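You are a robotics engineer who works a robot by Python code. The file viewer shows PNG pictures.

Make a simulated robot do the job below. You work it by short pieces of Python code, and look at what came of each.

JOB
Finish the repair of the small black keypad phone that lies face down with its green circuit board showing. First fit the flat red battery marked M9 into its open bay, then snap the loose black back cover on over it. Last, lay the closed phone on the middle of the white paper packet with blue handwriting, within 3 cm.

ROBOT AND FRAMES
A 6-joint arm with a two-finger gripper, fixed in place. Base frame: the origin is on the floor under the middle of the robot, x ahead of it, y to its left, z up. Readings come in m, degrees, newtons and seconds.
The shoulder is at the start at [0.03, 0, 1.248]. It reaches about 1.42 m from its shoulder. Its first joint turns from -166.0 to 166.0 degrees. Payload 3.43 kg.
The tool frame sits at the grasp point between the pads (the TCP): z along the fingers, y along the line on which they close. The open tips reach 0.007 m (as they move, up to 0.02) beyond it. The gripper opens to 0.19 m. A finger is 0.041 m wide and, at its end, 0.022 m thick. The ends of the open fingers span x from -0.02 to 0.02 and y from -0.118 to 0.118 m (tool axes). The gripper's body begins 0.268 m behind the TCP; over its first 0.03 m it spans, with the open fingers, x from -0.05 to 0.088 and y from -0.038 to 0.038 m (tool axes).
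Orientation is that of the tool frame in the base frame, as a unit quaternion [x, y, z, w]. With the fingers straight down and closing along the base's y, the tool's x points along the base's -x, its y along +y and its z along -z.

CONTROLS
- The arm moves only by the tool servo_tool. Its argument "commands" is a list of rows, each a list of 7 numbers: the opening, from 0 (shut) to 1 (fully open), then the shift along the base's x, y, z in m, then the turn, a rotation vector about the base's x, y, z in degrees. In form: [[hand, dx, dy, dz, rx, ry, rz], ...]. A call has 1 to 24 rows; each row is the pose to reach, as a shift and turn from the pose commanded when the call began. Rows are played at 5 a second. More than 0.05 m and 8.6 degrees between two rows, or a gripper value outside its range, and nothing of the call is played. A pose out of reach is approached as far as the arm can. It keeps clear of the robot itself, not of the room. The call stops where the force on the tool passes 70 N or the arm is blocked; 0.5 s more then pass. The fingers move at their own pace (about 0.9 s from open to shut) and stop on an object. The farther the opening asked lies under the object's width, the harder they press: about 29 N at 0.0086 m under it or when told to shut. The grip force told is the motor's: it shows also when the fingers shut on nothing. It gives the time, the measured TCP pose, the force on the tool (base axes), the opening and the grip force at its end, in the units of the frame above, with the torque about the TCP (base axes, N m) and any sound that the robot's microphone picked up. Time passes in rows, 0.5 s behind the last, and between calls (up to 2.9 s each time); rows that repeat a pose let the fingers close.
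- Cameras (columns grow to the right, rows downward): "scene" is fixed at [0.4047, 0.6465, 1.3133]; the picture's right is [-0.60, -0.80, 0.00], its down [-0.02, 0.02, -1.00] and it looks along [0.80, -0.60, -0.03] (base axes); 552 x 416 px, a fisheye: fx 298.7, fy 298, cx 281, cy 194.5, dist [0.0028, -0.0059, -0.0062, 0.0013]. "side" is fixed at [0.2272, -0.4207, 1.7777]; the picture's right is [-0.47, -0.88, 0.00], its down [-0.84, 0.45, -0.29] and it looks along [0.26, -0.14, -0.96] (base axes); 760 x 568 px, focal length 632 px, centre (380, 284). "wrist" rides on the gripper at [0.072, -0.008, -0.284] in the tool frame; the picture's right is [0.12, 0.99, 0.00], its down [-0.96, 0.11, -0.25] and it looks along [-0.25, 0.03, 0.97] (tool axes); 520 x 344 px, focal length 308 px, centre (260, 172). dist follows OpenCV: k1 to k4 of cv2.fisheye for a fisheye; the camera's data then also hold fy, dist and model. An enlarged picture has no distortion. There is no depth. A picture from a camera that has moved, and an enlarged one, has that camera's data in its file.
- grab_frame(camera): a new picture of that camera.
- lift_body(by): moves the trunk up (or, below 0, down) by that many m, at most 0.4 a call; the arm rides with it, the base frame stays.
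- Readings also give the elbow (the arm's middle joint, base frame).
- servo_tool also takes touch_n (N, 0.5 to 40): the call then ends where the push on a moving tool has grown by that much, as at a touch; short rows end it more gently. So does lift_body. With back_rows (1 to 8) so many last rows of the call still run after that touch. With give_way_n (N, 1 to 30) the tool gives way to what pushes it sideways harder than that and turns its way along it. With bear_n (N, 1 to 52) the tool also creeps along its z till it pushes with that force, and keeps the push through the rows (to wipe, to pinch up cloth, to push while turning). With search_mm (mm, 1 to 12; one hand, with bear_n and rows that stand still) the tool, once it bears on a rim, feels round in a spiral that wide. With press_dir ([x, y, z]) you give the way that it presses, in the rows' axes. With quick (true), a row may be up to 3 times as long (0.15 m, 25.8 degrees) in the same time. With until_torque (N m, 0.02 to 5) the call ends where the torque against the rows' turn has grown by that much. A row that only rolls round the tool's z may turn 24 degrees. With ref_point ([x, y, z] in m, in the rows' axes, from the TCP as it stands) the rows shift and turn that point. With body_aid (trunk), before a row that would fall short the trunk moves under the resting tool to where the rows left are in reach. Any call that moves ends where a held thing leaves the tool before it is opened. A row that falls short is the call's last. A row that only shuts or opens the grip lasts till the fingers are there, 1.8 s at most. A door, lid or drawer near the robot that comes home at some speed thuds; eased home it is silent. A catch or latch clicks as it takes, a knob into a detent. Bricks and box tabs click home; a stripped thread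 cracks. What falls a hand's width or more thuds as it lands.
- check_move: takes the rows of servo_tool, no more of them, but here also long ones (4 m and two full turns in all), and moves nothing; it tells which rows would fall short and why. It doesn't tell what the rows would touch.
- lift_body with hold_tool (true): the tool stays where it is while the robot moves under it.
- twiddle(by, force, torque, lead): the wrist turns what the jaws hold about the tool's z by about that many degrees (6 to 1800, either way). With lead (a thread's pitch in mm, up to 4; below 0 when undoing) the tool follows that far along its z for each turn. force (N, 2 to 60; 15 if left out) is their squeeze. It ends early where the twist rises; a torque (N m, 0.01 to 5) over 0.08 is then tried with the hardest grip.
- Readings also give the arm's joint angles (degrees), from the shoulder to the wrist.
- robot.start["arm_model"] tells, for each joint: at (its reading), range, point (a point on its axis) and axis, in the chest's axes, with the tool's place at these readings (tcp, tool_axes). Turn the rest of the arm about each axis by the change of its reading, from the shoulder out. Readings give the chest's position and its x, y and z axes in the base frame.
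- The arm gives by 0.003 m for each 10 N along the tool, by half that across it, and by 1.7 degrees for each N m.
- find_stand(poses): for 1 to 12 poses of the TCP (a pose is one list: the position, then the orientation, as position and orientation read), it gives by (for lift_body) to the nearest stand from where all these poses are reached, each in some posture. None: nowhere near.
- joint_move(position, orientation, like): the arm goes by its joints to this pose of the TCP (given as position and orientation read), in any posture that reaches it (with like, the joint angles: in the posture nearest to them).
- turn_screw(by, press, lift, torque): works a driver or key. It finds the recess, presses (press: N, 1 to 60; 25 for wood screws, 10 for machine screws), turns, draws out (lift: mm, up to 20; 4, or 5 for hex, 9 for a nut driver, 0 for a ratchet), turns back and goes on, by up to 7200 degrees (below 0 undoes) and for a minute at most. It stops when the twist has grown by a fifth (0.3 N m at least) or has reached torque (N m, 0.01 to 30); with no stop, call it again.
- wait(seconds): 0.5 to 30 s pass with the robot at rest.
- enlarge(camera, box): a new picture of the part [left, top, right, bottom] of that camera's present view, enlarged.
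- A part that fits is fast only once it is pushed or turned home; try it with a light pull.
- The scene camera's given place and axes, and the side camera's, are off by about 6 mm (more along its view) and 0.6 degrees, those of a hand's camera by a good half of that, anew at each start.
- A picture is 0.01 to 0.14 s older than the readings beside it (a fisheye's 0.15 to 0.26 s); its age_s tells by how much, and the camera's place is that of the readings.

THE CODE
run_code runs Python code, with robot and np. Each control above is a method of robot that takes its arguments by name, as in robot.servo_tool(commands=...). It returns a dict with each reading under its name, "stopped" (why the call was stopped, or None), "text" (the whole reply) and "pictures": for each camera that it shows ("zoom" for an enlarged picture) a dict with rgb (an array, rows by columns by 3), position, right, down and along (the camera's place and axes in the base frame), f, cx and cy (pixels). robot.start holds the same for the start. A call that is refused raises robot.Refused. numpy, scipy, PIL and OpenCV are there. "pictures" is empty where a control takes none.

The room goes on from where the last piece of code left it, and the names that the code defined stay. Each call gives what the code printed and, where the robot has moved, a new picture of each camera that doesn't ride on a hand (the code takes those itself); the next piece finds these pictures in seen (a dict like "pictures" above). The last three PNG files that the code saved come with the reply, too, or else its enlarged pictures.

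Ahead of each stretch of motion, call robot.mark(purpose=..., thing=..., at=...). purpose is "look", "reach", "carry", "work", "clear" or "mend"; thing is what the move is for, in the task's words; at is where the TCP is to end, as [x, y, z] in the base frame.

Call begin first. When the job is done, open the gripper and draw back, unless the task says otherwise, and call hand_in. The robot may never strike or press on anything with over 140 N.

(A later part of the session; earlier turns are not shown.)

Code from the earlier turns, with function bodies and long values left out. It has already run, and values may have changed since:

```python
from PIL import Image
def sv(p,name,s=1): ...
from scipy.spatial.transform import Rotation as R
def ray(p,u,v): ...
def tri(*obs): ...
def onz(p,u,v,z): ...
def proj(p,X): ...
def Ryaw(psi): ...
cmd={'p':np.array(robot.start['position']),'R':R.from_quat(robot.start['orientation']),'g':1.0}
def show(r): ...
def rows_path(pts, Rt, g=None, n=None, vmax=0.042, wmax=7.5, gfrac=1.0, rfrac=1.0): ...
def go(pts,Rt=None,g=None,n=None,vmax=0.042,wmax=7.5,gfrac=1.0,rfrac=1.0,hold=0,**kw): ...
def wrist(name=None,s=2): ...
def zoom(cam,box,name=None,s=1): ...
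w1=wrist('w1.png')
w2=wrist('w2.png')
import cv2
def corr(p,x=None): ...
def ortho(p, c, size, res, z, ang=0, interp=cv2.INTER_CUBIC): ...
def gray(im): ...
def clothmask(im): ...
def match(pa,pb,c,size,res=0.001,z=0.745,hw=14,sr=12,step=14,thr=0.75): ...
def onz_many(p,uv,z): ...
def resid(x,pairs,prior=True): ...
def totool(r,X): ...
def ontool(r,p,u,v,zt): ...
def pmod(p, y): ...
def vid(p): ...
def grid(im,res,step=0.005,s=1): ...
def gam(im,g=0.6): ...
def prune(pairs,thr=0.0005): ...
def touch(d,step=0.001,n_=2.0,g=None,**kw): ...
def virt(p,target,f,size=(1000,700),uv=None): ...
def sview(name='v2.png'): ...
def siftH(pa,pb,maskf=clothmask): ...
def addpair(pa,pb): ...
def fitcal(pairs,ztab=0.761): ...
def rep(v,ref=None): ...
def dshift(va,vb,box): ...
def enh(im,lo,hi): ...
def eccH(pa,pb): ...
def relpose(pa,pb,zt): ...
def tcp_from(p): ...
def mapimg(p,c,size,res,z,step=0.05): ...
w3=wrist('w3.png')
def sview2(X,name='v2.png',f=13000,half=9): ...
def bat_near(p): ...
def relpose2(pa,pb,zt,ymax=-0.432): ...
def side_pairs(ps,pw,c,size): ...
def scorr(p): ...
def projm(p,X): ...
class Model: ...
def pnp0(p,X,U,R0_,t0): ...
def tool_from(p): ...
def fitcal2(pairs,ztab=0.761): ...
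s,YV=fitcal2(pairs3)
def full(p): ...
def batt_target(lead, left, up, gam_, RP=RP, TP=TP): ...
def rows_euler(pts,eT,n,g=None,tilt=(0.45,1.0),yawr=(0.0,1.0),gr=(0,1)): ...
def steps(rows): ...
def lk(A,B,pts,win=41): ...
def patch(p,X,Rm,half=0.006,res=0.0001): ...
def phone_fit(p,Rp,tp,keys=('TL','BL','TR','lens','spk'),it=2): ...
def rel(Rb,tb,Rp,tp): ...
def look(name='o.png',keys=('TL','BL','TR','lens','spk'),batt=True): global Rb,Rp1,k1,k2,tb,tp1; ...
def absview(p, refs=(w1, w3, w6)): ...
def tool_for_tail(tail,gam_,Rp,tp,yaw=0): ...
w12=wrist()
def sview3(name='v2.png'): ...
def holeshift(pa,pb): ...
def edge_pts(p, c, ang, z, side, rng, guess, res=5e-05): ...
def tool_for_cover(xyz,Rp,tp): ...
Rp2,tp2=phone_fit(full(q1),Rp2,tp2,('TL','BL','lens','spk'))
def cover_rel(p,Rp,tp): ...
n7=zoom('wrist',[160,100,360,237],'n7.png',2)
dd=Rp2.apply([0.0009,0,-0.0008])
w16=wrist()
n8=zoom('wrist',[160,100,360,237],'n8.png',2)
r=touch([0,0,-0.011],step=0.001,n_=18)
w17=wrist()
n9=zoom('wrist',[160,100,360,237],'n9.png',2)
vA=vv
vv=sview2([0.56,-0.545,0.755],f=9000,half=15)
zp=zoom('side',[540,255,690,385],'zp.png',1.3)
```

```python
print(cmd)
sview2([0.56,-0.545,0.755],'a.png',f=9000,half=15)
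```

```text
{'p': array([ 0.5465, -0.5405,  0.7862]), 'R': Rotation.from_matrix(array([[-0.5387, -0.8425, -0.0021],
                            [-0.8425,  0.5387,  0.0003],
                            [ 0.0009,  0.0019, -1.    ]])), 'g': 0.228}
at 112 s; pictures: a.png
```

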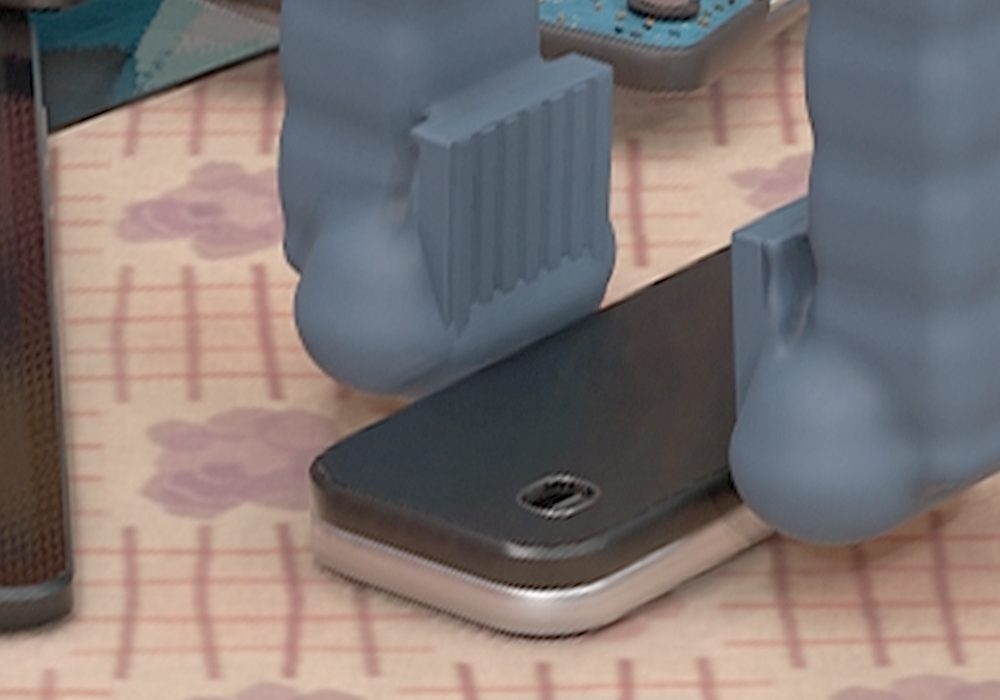

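```python
ps=robot.grab_frame(camera='side')['pictures']['side']
sv(ps,'a.png',1)
pk=[k for k,v in globals().items() if isinstance(v,dict) and 'rgb' in v and 'position' in v]
for k in pk:
    v=globals()[k]
    print(k,np.round(v['position'],3),np.round(v['along'],2),v['rgb'].shape,round(float(v['f'])))
```

```text
v [0.405 0.646 1.313] [-0.03 -0.77 -0.64] (700, 1000, 3) 3500
p [ 0.451 -0.567  1.07 ] [ 0.02 -0.25 -0.97] (344, 520, 3) 791
z1 [ 0.227 -0.421  1.778] [ 0.26 -0.14 -0.96] (568, 760, 3) 4366
z2 [ 0.227 -0.421  1.778] [ 0.26 -0.14 -0.96] (568, 760, 3) 3694
z3 [ 0.227 -0.421  1.778] [ 0.26 -0.14 -0.96] (568, 760, 3) 2825
z4 [ 0.227 -0.421  1.778] [ 0.26 -0.14 -0.96] (568, 760, 3) 8546
z5 [0.405 0.646 1.313] [ 0.8  -0.6  -0.03] (552, 552, 3) 553
w0 [ 0.661 -0.298  1.341] [ 0.24  0.03 -0.97] (344, 520, 3) 308
z6 [0.405 0.646 1.313] [ 0.8  -0.6  -0.03] (552, 552, 3) 1983
z7 [0.405 0.646 1.313] [ 0.8  -0.6  -0.03] (552, 552, 3) 1955
z8 [ 0.661 -0.298  1.341] [ 0.24  0.03 -0.97] (344, 520, 3) 1768
f1 [ 0.661 -0.298  1.341] [ 0.24  0.03 -0.97] (344, 520, 3) 1178
f2 [0.405 0.646 1.313] [ 0.8  -0.6  -0.03] (552, 552, 3) 1672
f3 [ 0.227 -0.421  1.778] [ 0.26 -0.14 -0.96] (568, 760, 3) 2175
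w1 [ 0.493 -0.524  1.185] [ 0.18 -0.18 -0.97] (344, 520, 3) 308
a1 [ 0.493 -0.524  1.185] [ 0.18 -0.18 -0.97] (344, 520, 3) 1657
a2 [ 0.493 -0.524  1.185] [ 0.18 -0.18 -0.97] (344, 520, 3) 1828
a3 [ 0.493 -0.524  1.185] [ 0.18 -0.18 -0.97] (344, 520, 3) 1233
w2 [ 0.402 -0.712  1.101] [ 0.03 -0.25 -0.97] (344, 520, 3) 308
b1 [ 0.402 -0.712  1.101] [ 0.03 -0.25 -0.97] (344, 520, 3) 1140
c2 [ 0.402 -0.712  1.101] [ 0.03 -0.25 -0.97] (344, 520, 3) 1020
pa [ 0.43  -0.431  1.065] [ 0.02 -0.25 -0.97] (344, 520, 3) 308
pb [ 0.208 -0.377  1.069] [ 0.02 -0.25 -0.97] (344, 520, 3) 308
pl [ 0.402 -0.712  1.101] [ 0.03 -0.25 -0.97] (344, 520, 3) 1768
pr [ 0.402 -0.712  1.101] [ 0.03 -0.25 -0.97] (344, 520, 3) 1768
b2 [ 0.4   -0.704  1.066] [ 0.02 -0.24 -0.97] (344, 520, 3) 1140
e1 [0.405 0.646 1.313] [ 0.8  -0.6  -0.03] (552, 552, 3) 1955
e2 [ 0.4   -0.704  1.066] [ 0.02 -0.24 -0.97] (344, 520, 3) 1768
e3 [ 0.4   -0.704  1.066] [ 0.02 -0.24 -0.97] (344, 520, 3) 1768
e4 [0.405 0.646 1.313] [ 0.8  -0.6  -0.03] (552, 552, 3) 2059
b3 [ 0.402 -0.701  1.069] [ 0.02 -0.25 -0.97] (344, 520, 3) 1140
b4 [ 0.397 -0.701  1.07 ] [ 0.03 -0.25 -0.97] (344, 520, 3) 1140
v4 [0.405 0.646 1.313] [-0.01 -0.93 -0.37] (700, 1000, 3) 13000
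b5 [ 0.397 -0.701  1.07 ] [ 0.03 -0.25 -0.97] (344, 520, 3) 1140
v5 [0.405 0.646 1.313] [-0.01 -0.93 -0.37] (700, 1000, 3) 13000
b6 [ 0.381 -0.699  1.066] [ 0.03 -0.25 -0.97] (344, 520, 3) 1140
v6 [0.405 0.646 1.313] [-0.01 -0.93 -0.37] (700, 1000, 3) 13000
b7 [ 0.382 -0.7    1.065] [ 0.02 -0.25 -0.97] (344, 520, 3) 1140
v7 [0.405 0.646 1.313] [-0.01 -0.93 -0.37] (700, 1000, 3) 13000
v8 [0.405 0.646 1.313] [-0.01 -0.93 -0.37] (700, 1000, 3) 13000
b9 [ 0.381 -0.699  1.066] [ 0.03 -0.25 -0.97] (344, 520, 3) 1140
v9 [0.405 0.646 1.313] [-0.01 -0.93 -0.37] (700, 1000, 3) 13000
v10 [0.405 0.646 1.313] [-0.01 -0.93 -0.37] (700, 1000, 3) 13000
b11 [ 0.38  -0.697  1.072] [ 0.03 -0.25 -0.97] (344, 520, 3) 1140
v11 [0.405 0.646 1.313] [-0.01 -0.93 -0.37] (700, 1000, 3) 13000
v12 [0.405 0.646 1.313] [-0.01 -0.93 -0.37] (700, 1000, 3) 13000
v13 [0.405 0.646 1.313] [-0.01 -0.93 -0.37] (700, 1000, 3) 13000
b13 [ 0.379 -0.699  1.065] [ 0.02 -0.25 -0.97] (344, 520, 3) 1140
v14 [0.405 0.646 1.313] [-0.01 -0.93 -0.37] (700, 1000, 3) 13000
b14 [ 0.38  -0.699  1.065] [ 0.02 -0.25 -0.97] (344, 520, 3) 1140
v15 [0.405 0.646 1.313] [-0.01 -0.93 -0.37] (700, 1000, 3) 13000
b15 [ 0.38  -0.699  1.068] [ 0.02 -0.25 -0.97] (344, 520, 3) 1140
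t2 [ 0.38  -0.699  1.068] [ 0.02 -0.25 -0.97] (344, 520, 3) 1414
e5 [0.405 0.646 1.313] [ 0.8  -0.6  -0.03] (552, 552, 3) 365
d0 [ 0.378 -0.7    1.069] [ 0.02 -0.25 -0.97] (344, 520, 3) 1140
vv [0.405 0.646 1.313] [ 0.12 -0.9  -0.42] (700, 1000, 3) 9000
d1 [ 0.451 -0.567  1.07 ] [ 0.02 -0.25 -0.97] (344, 520, 3) 1140
w3 [ 0.451 -0.567  1.07 ] [ 0.02 -0.25 -0.97] (344, 520, 3) 308
a5 [ 0.451 -0.567  1.07 ] [ 0.02 -0.25 -0.97] (344, 520, 3) 791
a5b [ 0.451 -0.567  1.07 ] [ 0.02 -0.25 -0.97] (344, 520, 3) 1326
w4 [ 0.429 -0.402  1.069] [ 0.02 -0.25 -0.97] (344, 520, 3) 308
d2 [ 0.429 -0.402  1.069] [ 0.02 -0.25 -0.97] (344, 520, 3) 1010
g1 [ 0.429 -0.402  1.069] [ 0.02 -0.25 -0.97] (344, 520, 3) 2121
a6 [ 0.429 -0.402  1.069] [ 0.02 -0.25 -0.97] (344, 520, 3) 1293
d3 [ 0.428 -0.364  1.069] [ 0.02 -0.25 -0.97] (344, 520, 3) 1010
w5 [ 0.428 -0.364  1.069] [ 0.02 -0.25 -0.97] (344, 520, 3) 308
g2 [ 0.428 -0.364  1.069] [ 0.02 -0.25 -0.97] (344, 520, 3) 2121
s1 [ 0.227 -0.421  1.778] [ 0.26 -0.14 -0.96] (568, 760, 3) 6772
vv2 [0.405 0.646 1.313] [ 0.3  -0.85 -0.44] (700, 1000, 3) 9000
d4 [ 0.43  -0.44   1.066] [ 0.02 -0.25 -0.97] (344, 520, 3) 1010
d5 [ 0.43  -0.431  1.065] [ 0.02 -0.25 -0.97] (344, 520, 3) 1010
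w6 [ 0.43  -0.431  1.065] [ 0.02 -0.25 -0.97] (344, 520, 3) 308
sd [ 0.227 -0.421  1.778] [ 0.26 -0.14 -0.96] (568, 760, 3) 632
s2 [ 0.227 -0.421  1.778] [ 0.26 -0.14 -0.96] (568, 760, 3) 1726
w7 [ 0.208 -0.377  1.069] [ 0.02 -0.25 -0.97] (344, 520, 3) 308
d7 [ 0.208 -0.377  1.069] [ 0.02 -0.25 -0.97] (344, 520, 3) 884
c [ 0.111 -0.343  1.075] [ 0.03 -0.25 -0.97] (344, 520, 3) 884
w8 [ 0.122 -0.358  1.068] [ 0.03 -0.25 -0.97] (344, 520, 3) 308
d8 [ 0.122 -0.358  1.068] [ 0.03 -0.25 -0.97] (344, 520, 3) 884
d8b [ 0.122 -0.358  1.068] [ 0.03 -0.25 -0.97] (344, 520, 3) 1515
d9 [ 0.112 -0.354  1.069] [ 0.03 -0.25 -0.97] (344, 520, 3) 884
d10 [ 0.113 -0.326  1.071] [ 0.02 -0.25 -0.97] (344, 520, 3) 884
d11 [ 0.113 -0.329  1.059] [ 0.03 -0.25 -0.97] (344, 520, 3) 1010
s3 [ 0.227 -0.421  1.778] [ 0.26 -0.14 -0.96] (568, 760, 3) 4002
d12 [ 0.114 -0.332  1.058] [ 0.03 -0.25 -0.97] (344, 520, 3) 1010
d13 [ 0.114 -0.343  1.07 ] [ 0.03 -0.25 -0.97] (344, 520, 3) 1010
h1 [ 0.114 -0.343  1.07 ] [ 0.03 -0.25 -0.97] (344, 520, 3) 1657
k1 [ 0.487 -0.633  1.11 ] [ 0.13  0.21 -0.97] (344, 520, 3) 758
k2 [ 0.487 -0.633  1.11 ] [ 0.13  0.21 -0.97] (344, 520, 3) 1093
w9 [ 0.547 -0.56   1.104] [-0.06 -0.04 -1.  ] (344, 520, 3) 308
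w10 [ 0.544 -0.559  1.089] [-0.06 -0.04 -1.  ] (344, 520, 3) 308
k3 [ 0.544 -0.559  1.089] [-0.06 -0.04 -1.  ] (344, 520, 3) 2651
m1 [ 0.491 -0.602  1.077] [ 0.11  0.22 -0.97] (344, 520, 3) 758
w11 [ 0.487 -0.633  1.11 ] [ 0.13  0.21 -0.97] (344, 520, 3) 308
zc [ 0.227 -0.421  1.778] [ 0.26 -0.14 -0.96] (568, 760, 3) 4786
n1 [ 0.384 -0.791  1.082] [ 0.04 -0.24 -0.97] (344, 520, 3) 774
w12 [ 0.384 -0.791  1.082] [ 0.04 -0.24 -0.97] (344, 520, 3) 308
n2 [ 0.384 -0.793  1.064] [ 0.04 -0.24 -0.97] (344, 520, 3) 774
v20 [0.405 0.646 1.313] [-0.01 -0.94 -0.35] (700, 1000, 3) 11000
n3 [ 0.383 -0.789  1.065] [ 0.05 -0.24 -0.97] (344, 520, 3) 774
v21 [0.405 0.646 1.313] [-0.01 -0.94 -0.35] (700, 1000, 3) 11000
n3a [ 0.383 -0.789  1.065] [ 0.05 -0.24 -0.97] (344, 520, 3) 1768
n3b [ 0.383 -0.789  1.065] [ 0.05 -0.24 -0.97] (344, 520, 3) 1768
w13 [ 0.383 -0.789  1.065] [ 0.05 -0.24 -0.97] (344, 520, 3) 308
n4 [ 0.383 -0.789  1.073] [ 0.04 -0.24 -0.97] (344, 520, 3) 774
v22 [0.405 0.646 1.313] [-0.01 -0.94 -0.35] (700, 1000, 3) 11000
n5 [ 0.384 -0.789  1.072] [ 0.04 -0.24 -0.97] (344, 520, 3) 774
v23 [0.405 0.646 1.313] [-0.01 -0.94 -0.35] (700, 1000, 3) 11000
n6 [ 0.491 -0.647  1.089] [ 0.11  0.23 -0.97] (344, 520, 3) 774
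q1 [ 0.491 -0.647  1.089] [ 0.11  0.23 -0.97] (344, 520, 3) 1326
w14 [ 0.491 -0.647  1.089] [ 0.11  0.23 -0.97] (344, 520, 3) 308
w15 [ 0.515 -0.609  1.078] [ 0.11  0.23 -0.97] (344, 520, 3) 308
n7 [ 0.515 -0.609  1.078] [ 0.11  0.23 -0.97] (344, 520, 3) 774
q2a [ 0.515 -0.609  1.078] [ 0.11  0.23 -0.97] (344, 520, 3) 1768
q2b [ 0.515 -0.609  1.078] [ 0.11  0.23 -0.97] (344, 520, 3) 1768
w16 [ 0.516 -0.608  1.072] [ 0.11  0.22 -0.97] (344, 520, 3) 308
n8 [ 0.516 -0.608  1.072] [ 0.11  0.22 -0.97] (344, 520, 3) 774
w17 [ 0.516 -0.608  1.07 ] [ 0.11  0.23 -0.97] (344, 520, 3) 308
n9 [ 0.516 -0.608  1.07 ] [ 0.11  0.23 -0.97] (344, 520, 3) 774
vA [0.405 0.646 1.313] [ 0.12 -0.9  -0.42] (700, 1000, 3) 9000
zp [ 0.227 -0.421  1.778] [ 0.26 -0.14 -0.96] (568, 760, 3) 2761
ps [ 0.227 -0.421  1.778] [ 0.26 -0.14 -0.96] (568, 760, 3) 632
at 112 s; pictures: a.png
```

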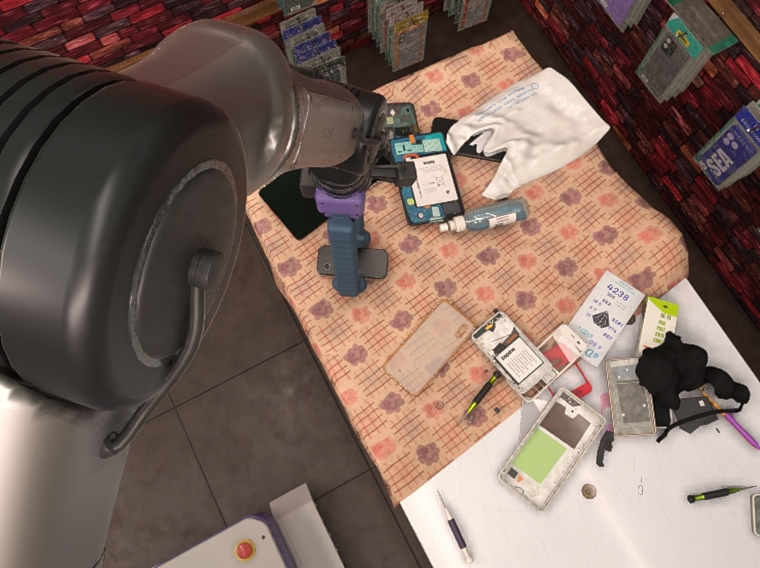

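```python
zq=zoom('side',[540,250,720,385],'a.png',1)
im=mapimg(w12,(0.27,-0.87),(0.26,0.26),0.0003,0.764,0.02);Image.fromarray(im).save('b.png')
im=mapimg(zq,(0.27,-0.87),(0.26,0.26),0.0003,0.764,0.02);Image.fromarray(im).save('c.png')
```

```text
at 112 s; pictures: a.png, b.png, c.png
```

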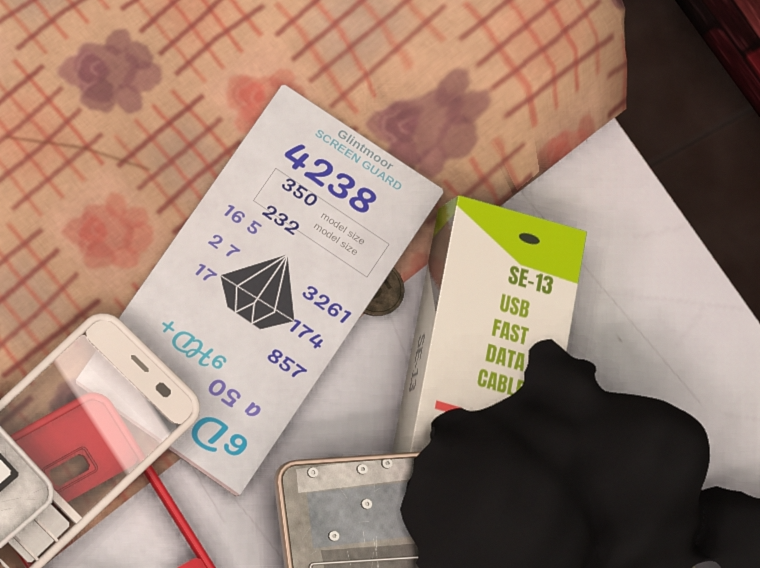

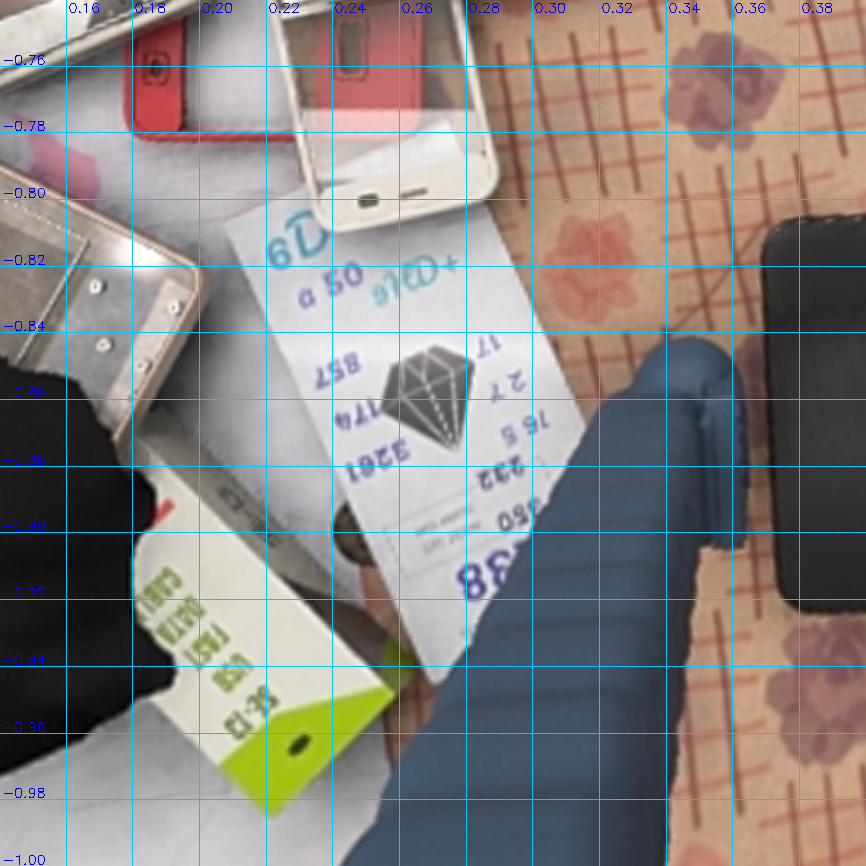

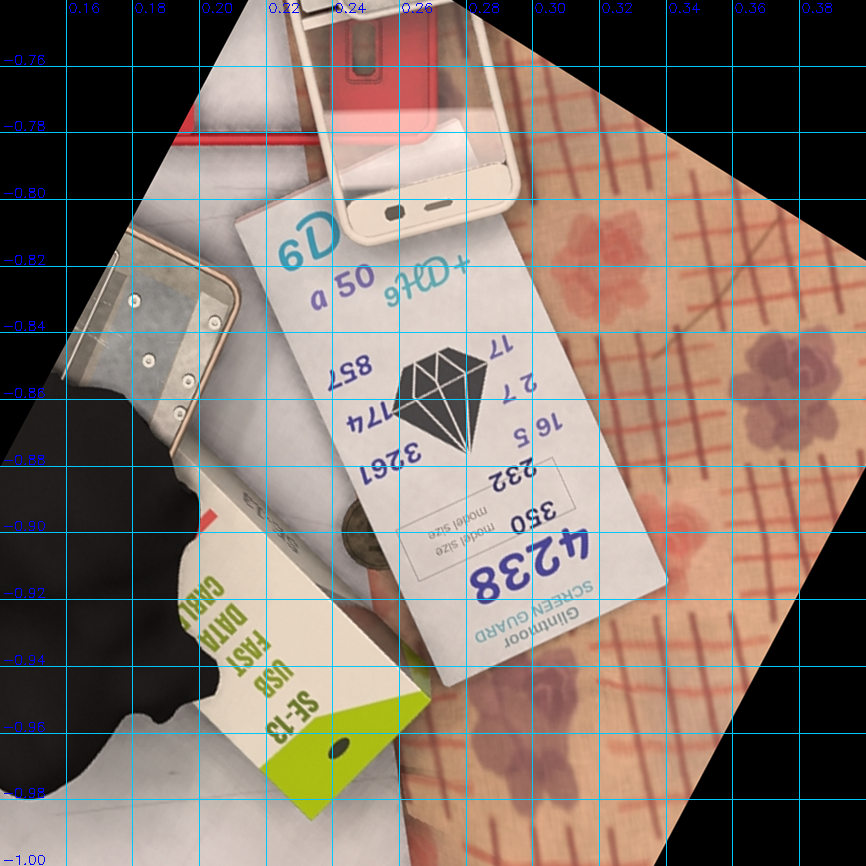

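```python
robot.mark(purpose='reach',thing='closed black keypad phone',at=[0.5465,-0.5405,0.782])
rows=[[0.30,0,0,0,0,0,0],[0.30,0,0,-0.0010,0,0,0],[0.30,0,0,-0.0024,0,0,0],[0.30,0,0,-0.0034,0,0,0]]
r=robot.servo_tool(commands=rows);show(r)
cmd['g']=0.30;cmd['p']=np.array(r['position'])
if r['stopped'] is None and 0.7805<r['position'][2]<0.7832 and abs(r['force'][2])<3:
    r=robot.servo_tool(commands=[[0.232,0,0,0,0,0,0]]);show(r);cmd['g']=0.232
print(r['text'])
sview2([0.56,-0.545,0.755],'a.png',f=9000,half=15)
n10=zoom('wrist',[160,100,360,237],'b.png',1)
```

```text
pos [0.5457, -0.5414, 0.7815] ypr [57.49 -0.11  0.2 ] F [0.1, 0.8, 0.0] T [-0.03, 0.0, 0.0] w 0.0565 gf 0.1 stopped None
pos [0.5466, -0.5407, 0.7827] ypr [57.49 -0.11  0.2 ] F [-0.2, 0.1, 0.1] T [-0.04, -0.07, 0.02] w 0.052 gf 19.8 stopped None
time: 114.0
position: [0.5466, -0.5407, 0.7827]
orientation: [-0.481, 0.877, 0.002, 0.0]
force: [-0.2, 0.1, 0.1]
mean force: [0.01, -0.11, 0.3]
ft_torque: [-0.04, -0.07, 0.02]
grip_width: 0.052
grip_force: 19.8
joint angles: [46.4, 54.2, 0.0, 94.9, 0.2, 30.9, -104.1]
elbow: [0.3678, -0.3531, 1.5479]
joints allow a turn about the tool's z of: [270.0, -70.0]
trunk travel left (down, up): [-0.225, 0.215]
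chest position: [0.0016, -0.0004, 1.2455]
chest axes: [[1.0, 0.0, -0.0008], [0.0, 1.0, 0.0], [0.0008, 0.0, 1.0]]
at 114 s; pictures: scene, side, a.png, b.png
```

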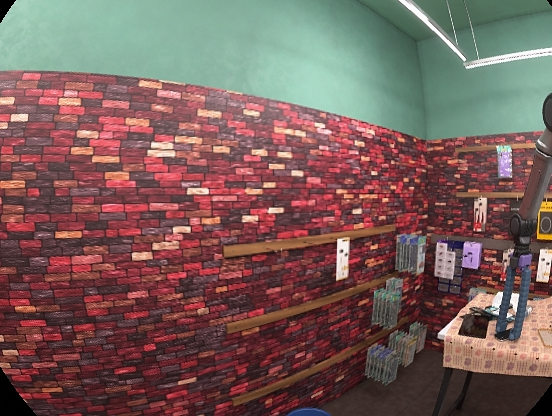

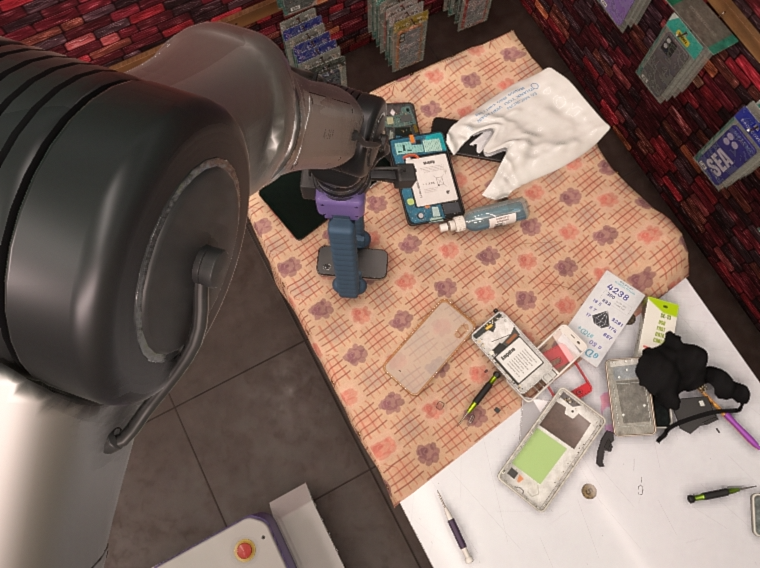

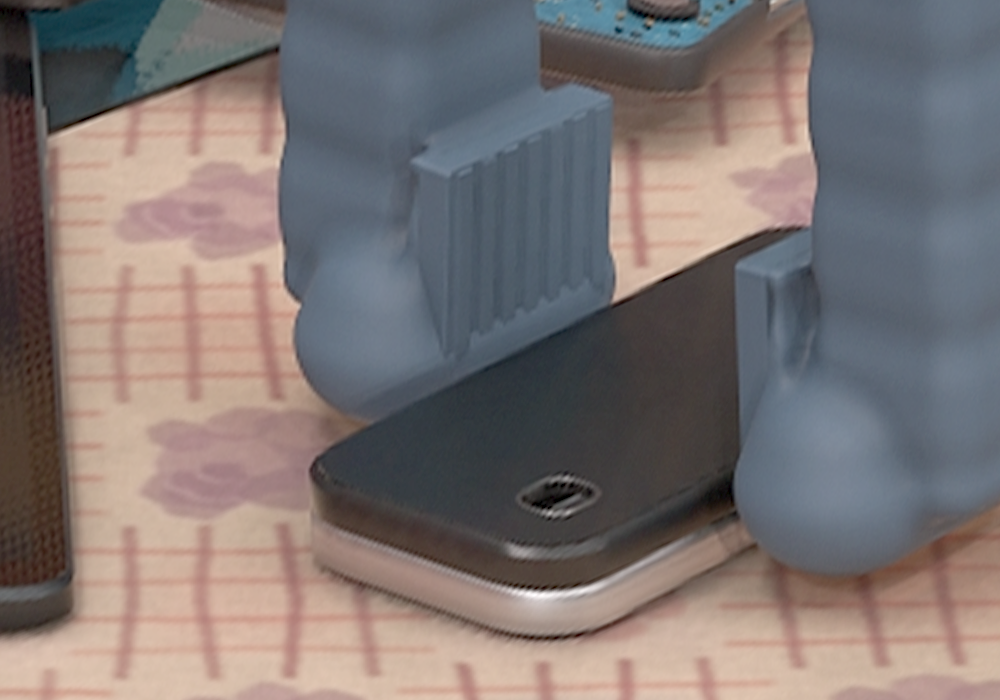

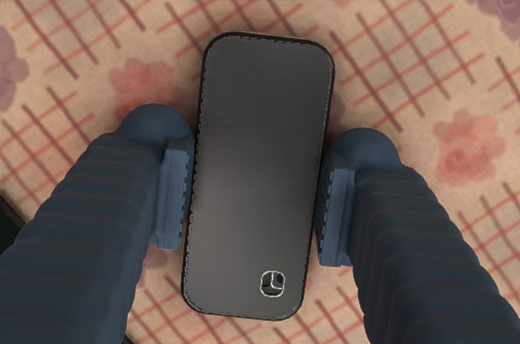

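```python
cmd['p']=np.array([0.5466,-0.5407,0.7827])
robot.mark(purpose='carry',thing='closed phone to the middle of the white paper packet',at=[0.284,-0.872,0.786])
r=go(cmd['p']+[0,0,0.012],n=4)
print(r['text'])
sview2([0.56,-0.545,0.76],'a.png',f=9000,half=15)
n11=zoom('wrist',[160,100,360,237],'b.png',1)
print(holeshift(n10,n11))
```

```text
pos [0.547, -0.541, 0.794] ypr [57.49 -0.11  0.2 ] F [-0.7, -0.2, -1.4] T [0.0, -0.02, 0.0] w 0.052 gf 20.1 stopped None
time: 115.1
position: [0.547, -0.541, 0.794]
orientation: [-0.481, 0.877, 0.002, 0.0]
force: [-0.7, -0.2, -1.4]
ft_torque: [0.0, -0.02, 0.0]
grip_width: 0.052
grip_force: 20.1
joint angles: [46.4, 53.3, 0.0, 95.0, 0.2, 31.8, -104.1]
elbow: [0.3647, -0.3501, 1.5543]
joints allow a turn about the tool's z of: [270.0, -70.0]
trunk travel left (down, up): [-0.225, 0.215]
chest position: [0.0015, -0.0004, 1.2455]
chest axes: [[1.0, 0.0, -0.0007], [0.0, 1.0, 0.0001], [0.0007, -0.0001, 1.0]]
(np.float64(0.0), np.float64(0.0), np.float32(0.9993009))
at 115 s; pictures: scene, side, a.png, b.png
```

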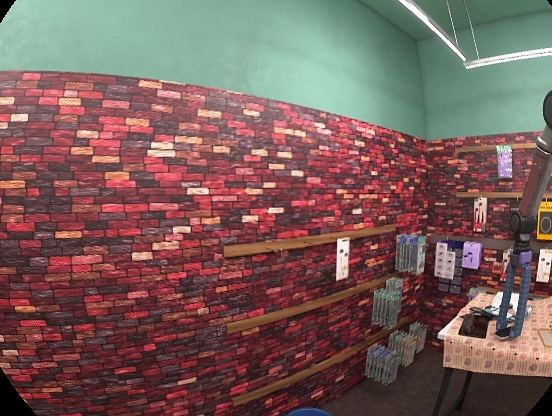

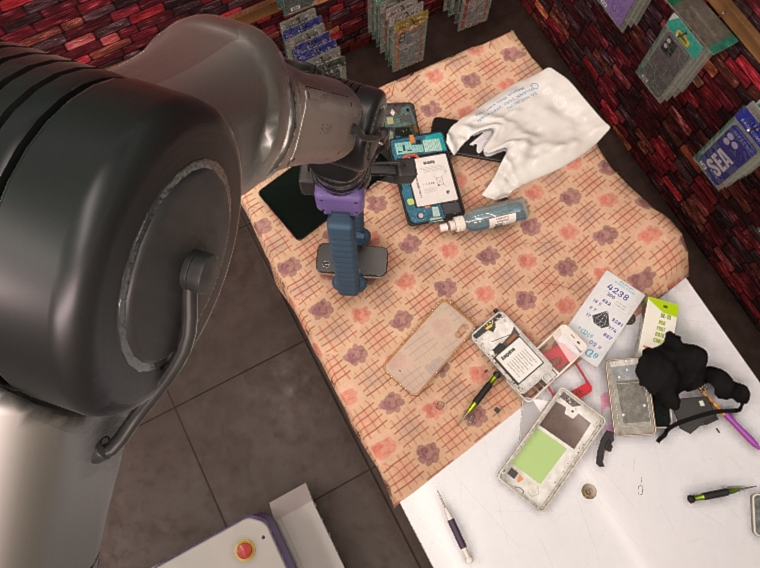

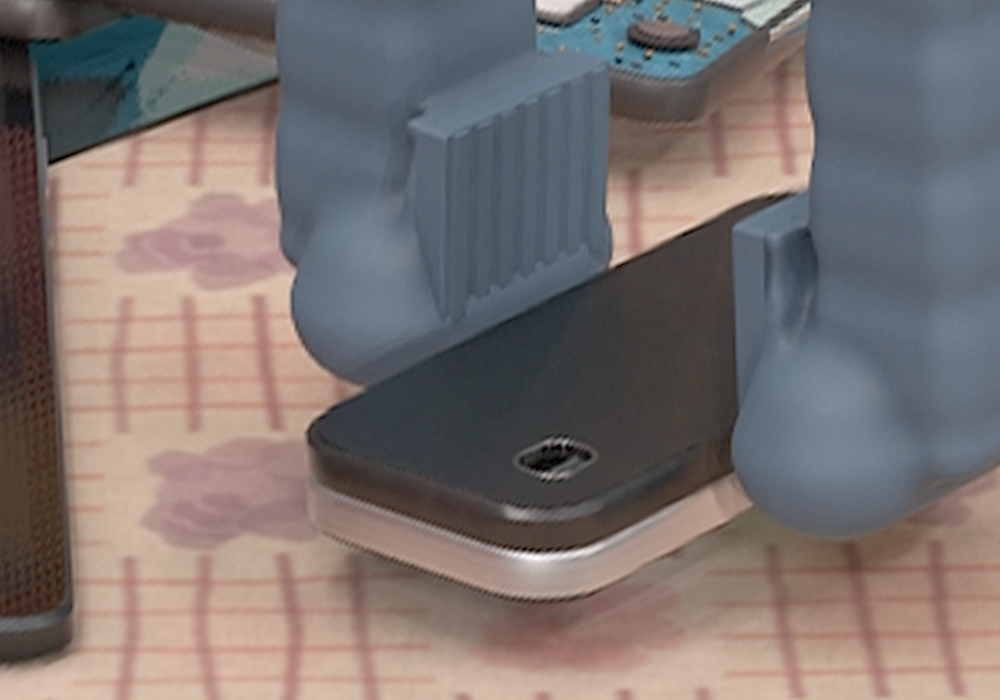

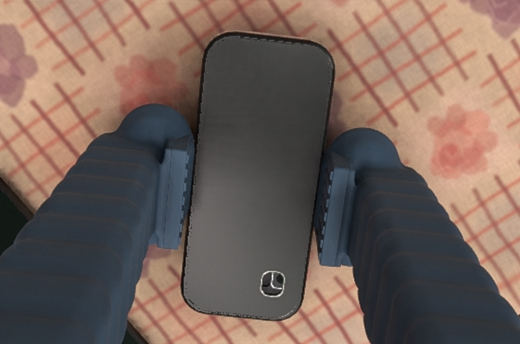

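```python
cmd['psi']=57.5
pts=[(0.540,-0.550,0.875),(0.43,-0.68,0.875),(0.292,-0.862,0.885),(0.284,-0.872,0.812)]
rows,pe,Re,g=rows_euler(pts,[-66,0,0],22,tilt=(0,1),yawr=(0.03,0.95))
print(steps(rows), {r_[0] for r_ in rows})
for r_ in rows: print(np.round(cmd['p']+r_[1:4],3),round(r_[6],1))
c=robot.check_move(commands=rows);print(c['text'])
```

```text
(np.float64(0.023423626595422752), np.float64(6.706794554550633)) {0.232}
[ 0.546 -0.542  0.802] 0.0
[ 0.541 -0.547  0.816] -2.7
[ 0.531 -0.561  0.832] -9.4
[ 0.518 -0.577  0.843] -16.1
[ 0.504 -0.594  0.851] -22.8
[ 0.489 -0.611  0.857] -29.5
[ 0.475 -0.629  0.861] -36.2
[ 0.46  -0.647  0.864] -42.9
[ 0.446 -0.666  0.866] -49.6
[ 0.431 -0.684  0.868] -56.3
[ 0.417 -0.702  0.869] -63.0
[ 0.402 -0.72   0.869] -69.8
[ 0.388 -0.739  0.868] -76.5
[ 0.373 -0.757  0.867] -83.2
[ 0.359 -0.776  0.865] -89.9
[ 0.344 -0.794  0.863] -96.6
[ 0.33  -0.812  0.859] -103.3
[ 0.316 -0.83   0.853] -110.0
[ 0.303 -0.847  0.845] -116.7
[ 0.291 -0.863  0.832] -123.4
[ 0.285 -0.87   0.819] -123.4
[ 0.284 -0.872  0.812] -123.4
every row is in reach
at 115 s; pictures: scene, side
```

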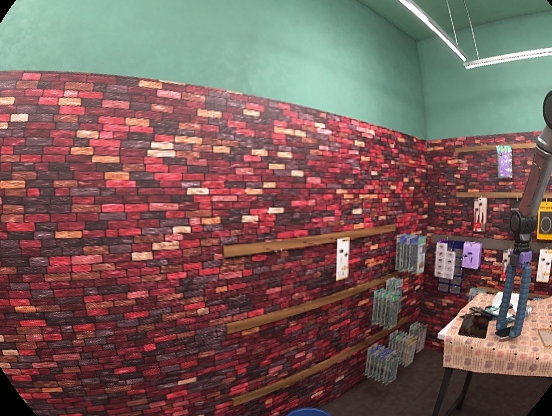

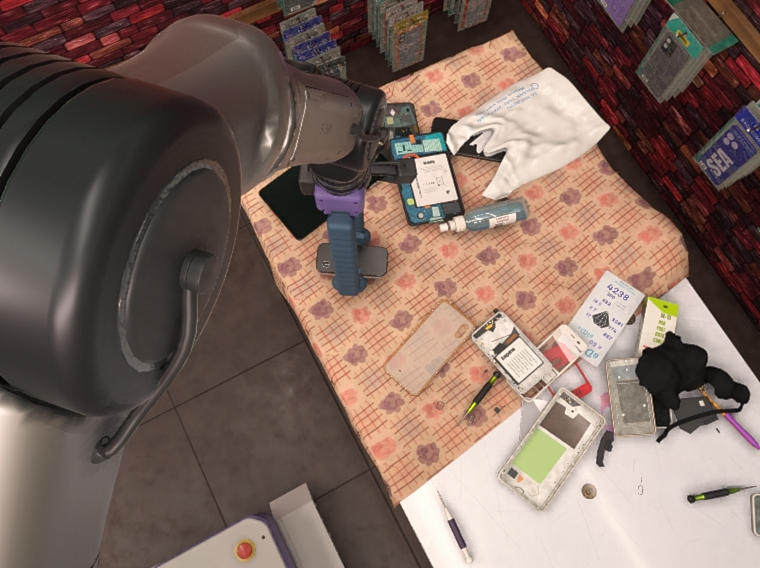

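```python
r=robot.servo_tool(commands=rows);show(r);print(r['text'])
if not r['stopped']: cmd['p']=pe;cmd['R']=Re;cmd['psi']=-66
w20=wrist('a.png')
n12=zoom('wrist',[160,100,360,237])
print(holeshift(n10,n12))
n13=zoom('wrist',[120,80,400,265],'b.png',2)
im=mapimg(n13,(0.27,-0.87),(0.26,0.26),0.0003,0.764,0.02);Image.fromarray(im).save('c.png')
```

```text
pos [0.2837, -0.8729, 0.8114] ypr [-65.82  -0.25  -0.39] F [0.4, -0.4, -1.6] T [0.0, 0.04, -0.02] w 0.052 gf 20.2 stopped None
time: 120.1
position: [0.2837, -0.8729, 0.8114]
orientation: [0.543, 0.839, -0.004, 0.0]
force: [0.4, -0.4, -1.6]
ft_torque: [0.0, 0.04, -0.02]
grip_width: 0.052
grip_force: 20.2
joint angles: [73.7, 64.7, 0.0, 62.2, -0.3, 52.7, -7.8]
elbow: [0.1799, -0.512, 1.4505]
joints allow a turn about the tool's z of: [180.0, -160.0]
trunk travel left (down, up): [-0.225, 0.215]
chest position: [0.0013, -0.0006, 1.2455]
chest axes: [[1.0, 0.0, -0.0006], [0.0, 1.0, 0.0003], [0.0006, -0.0003, 1.0]]
(np.float64(0.0), np.float64(-0.25), np.float32(0.7926337))
at 120 s; pictures: scene, side, a.png, b.png, c.png
```

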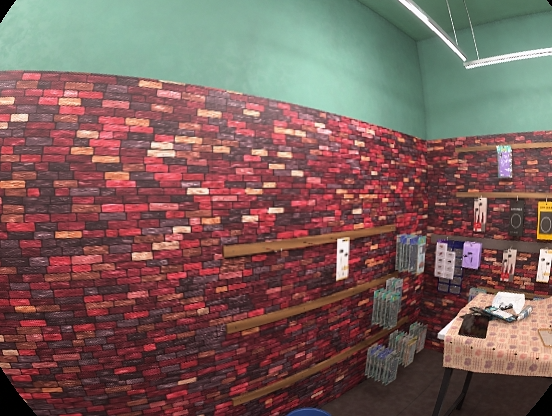

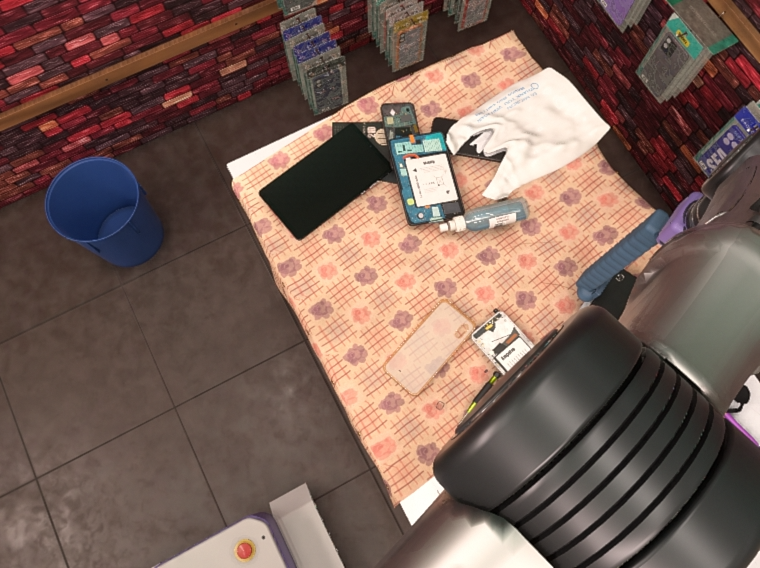

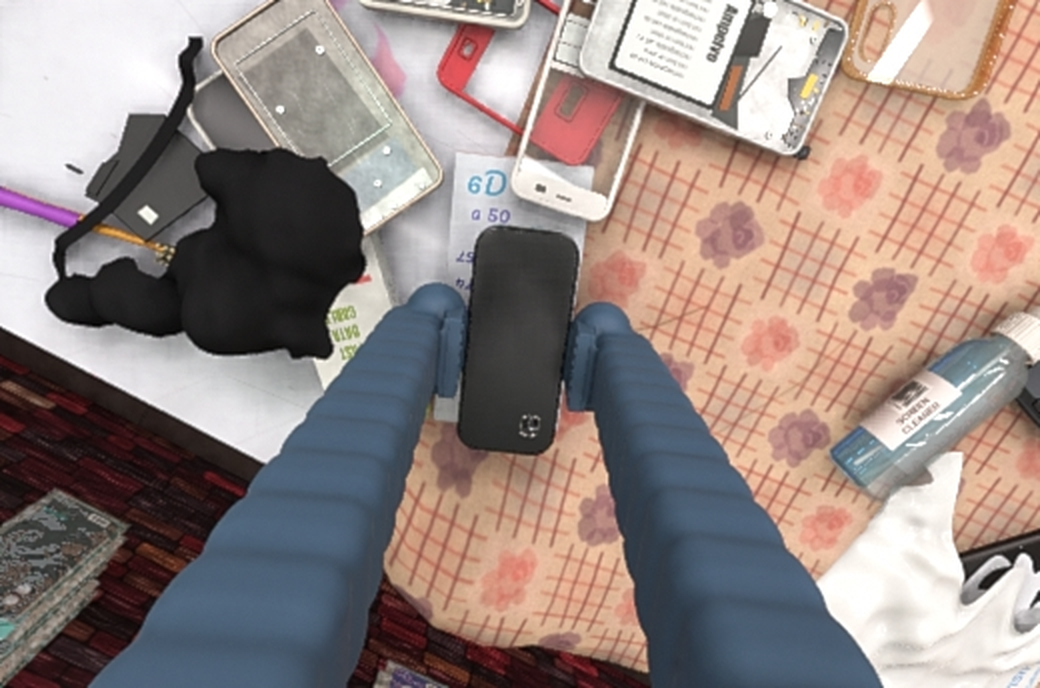

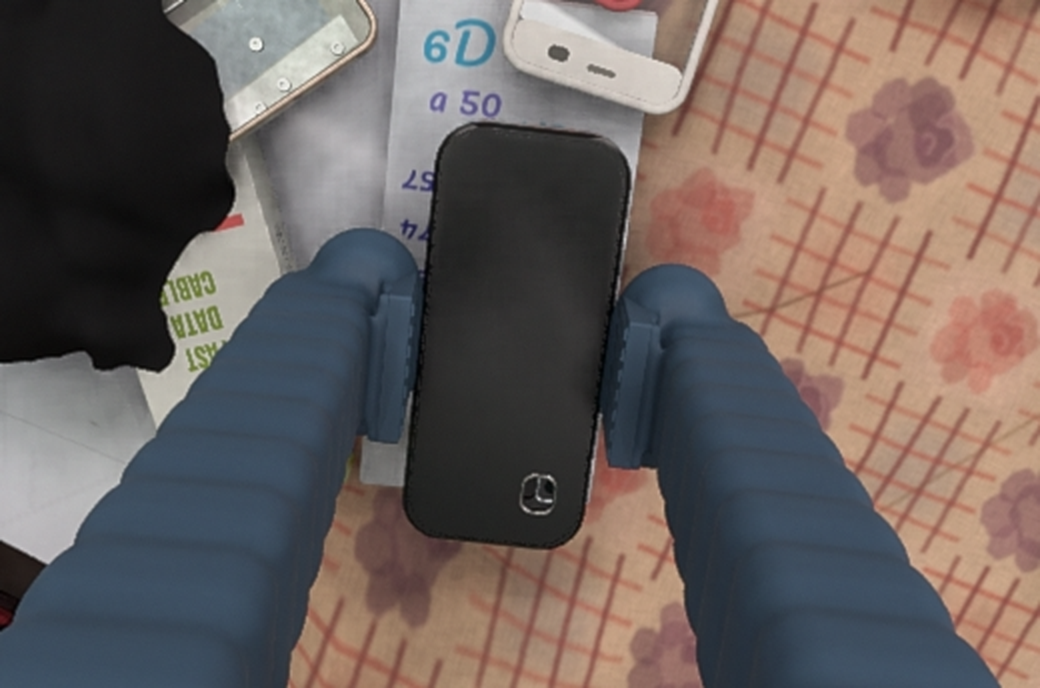

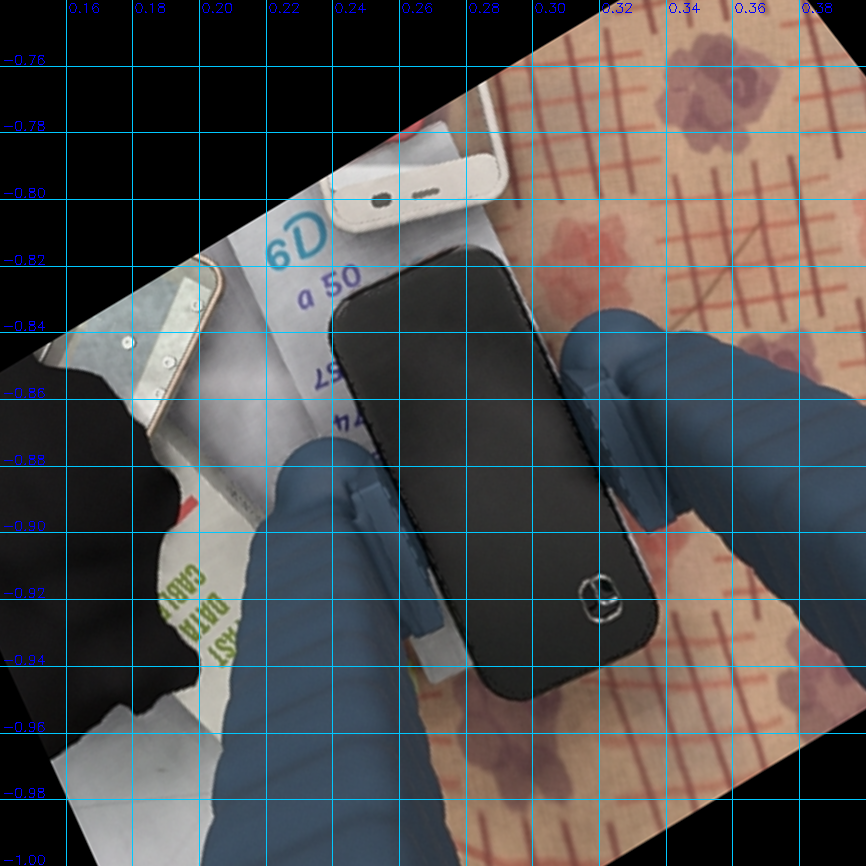

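```python
c0=(0.27,-0.87);res=0.0003;S=(0.26,0.26)
imP,_=ortho(corr(n13),c0,S,res,0.801)
gray=imP.astype(float).mean(2);sat=imP[...,2].astype(float)-imP[...,0]
m=((gray<75)&(sat<10)).astype('u1')
m=cv2.morphologyEx(m,cv2.MORPH_CLOSE,np.ones((5,5)));m=cv2.morphologyEx(m,cv2.MORPH_OPEN,np.ones((25,25)))
nl,lab=cv2.connectedComponents(m);H,W=m.shape
px=lambda x,y:(int(round(W/2+(x-c0[0])/res)),int(round(H/2-(y-c0[1])/res)))
k=lab[px(0.284,-0.872)[::-1]];cnt=max(cv2.findContours((lab==k).astype('u1'),cv2.RETR_EXTERNAL,cv2.CHAIN_APPROX_NONE)[0],key=cv2.contourArea)
(rc,rs,ra)=cv2.minAreaRect(cnt);print('phone centre',c0[0]+(rc[0]-W/2)*res,c0[1]-(rc[1]-H/2)*res,'size',np.array(rs)*res,ra)
bg=mapimg(w12,c0,S,res,0.766,0.02);bg2=mapimg(n13,c0,S,res,0.770,0.02)
a=np.array([np.cos(np.radians(-66)),np.sin(np.radians(-66))]);b=np.array([-a[1],a[0]]);T=np.array([0.2837,-0.8729])
for im in (bg,bg2):
    cv2.drawContours(im,[cnt],-1,(255,0,0),2)
    for s in (-1,1):
        P=[T+s*b*w_+a*l_ for w_,l_ in ((0.026,-0.0205),(0.051,-0.0205),(0.051,0.0205),(0.026,0.0205))]
        cv2.polylines(im,[np.array([px(*q) for q in P])],True,(0,255,0),2)
    cv2.line(im,px(0.266,-0.941),px(0.190,-0.867),(255,0,255),2)
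Image.fromarray(bg).save('a.png');Image.fromarray(bg2).save('b.png')
```

```text
phone centre 0.2850816558837891 -0.8757159759521485 size [0.126  0.0564] 67.38013458251953
at 120 s; pictures: a.png, b.png
```

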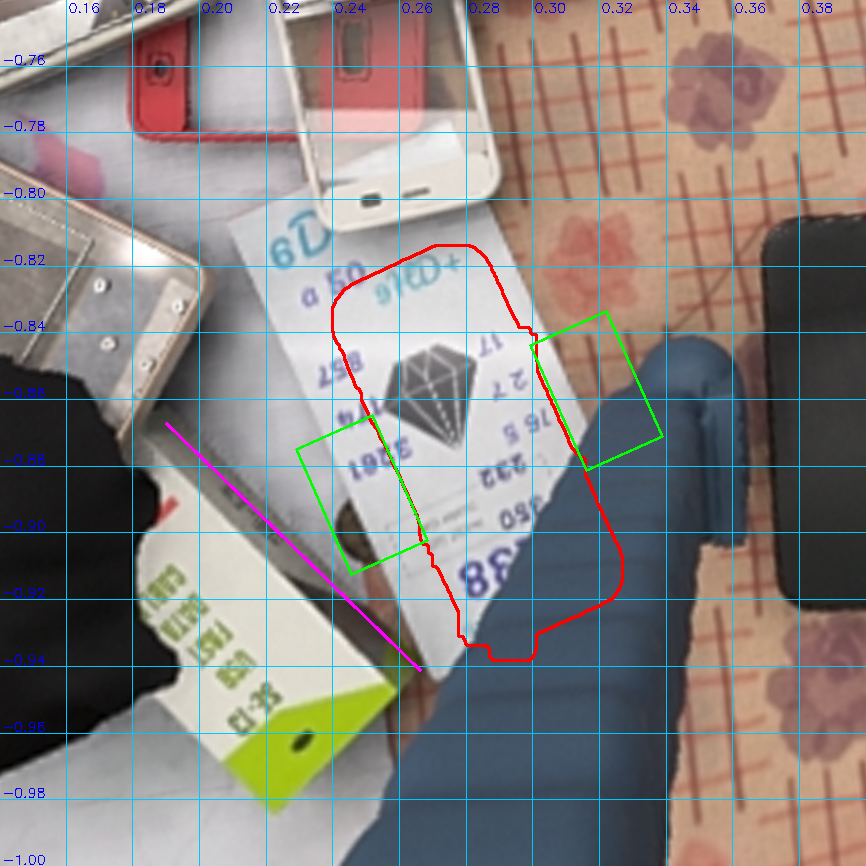

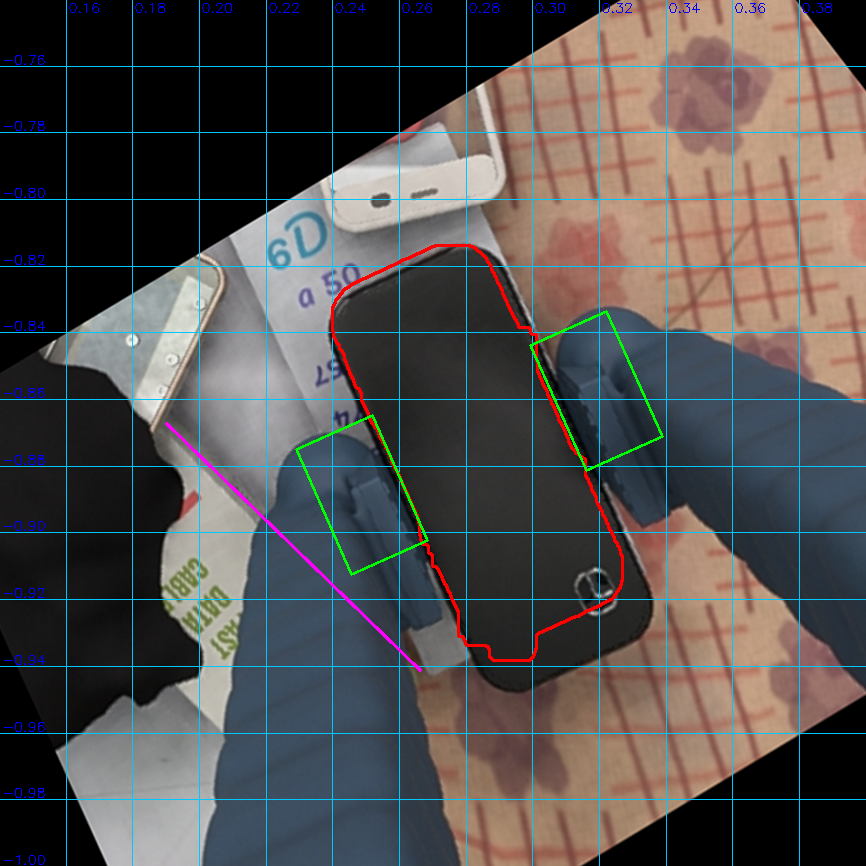

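```python
robot.mark(purpose='carry',thing='closed phone onto the middle of the white paper packet',at=[0.2827,-0.870,0.786])
dz=np.r_[-0.003,-0.008,-0.013,-0.017,-0.020,-0.022,np.arange(-0.023,-0.0315,-0.001)]
rows=[]
for i,z in enumerate(dz):
    u=min(1,(i+1)/4)
    rows.append([0.232,-0.0011*u,0.0026*u,float(z),0,0,0])
r=robot.servo_tool(commands=rows,touch_n=3.0);show(r);print(r['text'])
cmd['p']=np.array(r['position'])
n14=zoom('wrist',[160,100,360,237]);print(holeshift(n12,n14))
n15=zoom('wrist',[120,80,400,265],'b.png',2)
```

```text
pos [0.2828, -0.8696, 0.7851] ypr [-65.76  -0.25  -0.38] F [0.3, -0.4, 0.9] T [-0.03, -0.01, 0.01] w 0.052 gf 20.8 stopped stopped in row 14: the force on the tool changed by as much as was asked; the commanded pose now lies on the row's line, as far along as the tool got
time: 123.3
position: [0.2828, -0.8696, 0.7851]
orientation: [0.543, 0.84, -0.004, 0.0]
force: [0.3, -0.4, 0.9]
ft_torque: [-0.03, -0.01, 0.01]
grip_width: 0.052
grip_force: 20.8
joint angles: [73.7, 66.3, 0.0, 62.6, -0.3, 50.7, -7.8]
elbow: [0.1793, -0.518, 1.436]
joints allow a turn about the tool's z of: [180.0, -160.0]
trunk travel left (down, up): [-0.225, 0.215]
chest position: [0.0009, 0.0006, 1.2474]
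chest axes: [[1.0, 0.0, -0.0004], [0.0, 1.0, 0.0001], [0.0004, -0.0001, 1.0]]
stopped in row 14: the force on the tool changed by as much as was asked; the commanded pose now lies on the row's line, as far along as the tool got
(np.float64(0.0), np.float64(0.0), np.float32(0.99804527))
at 123 s; pictures: scene, side, b.png
```

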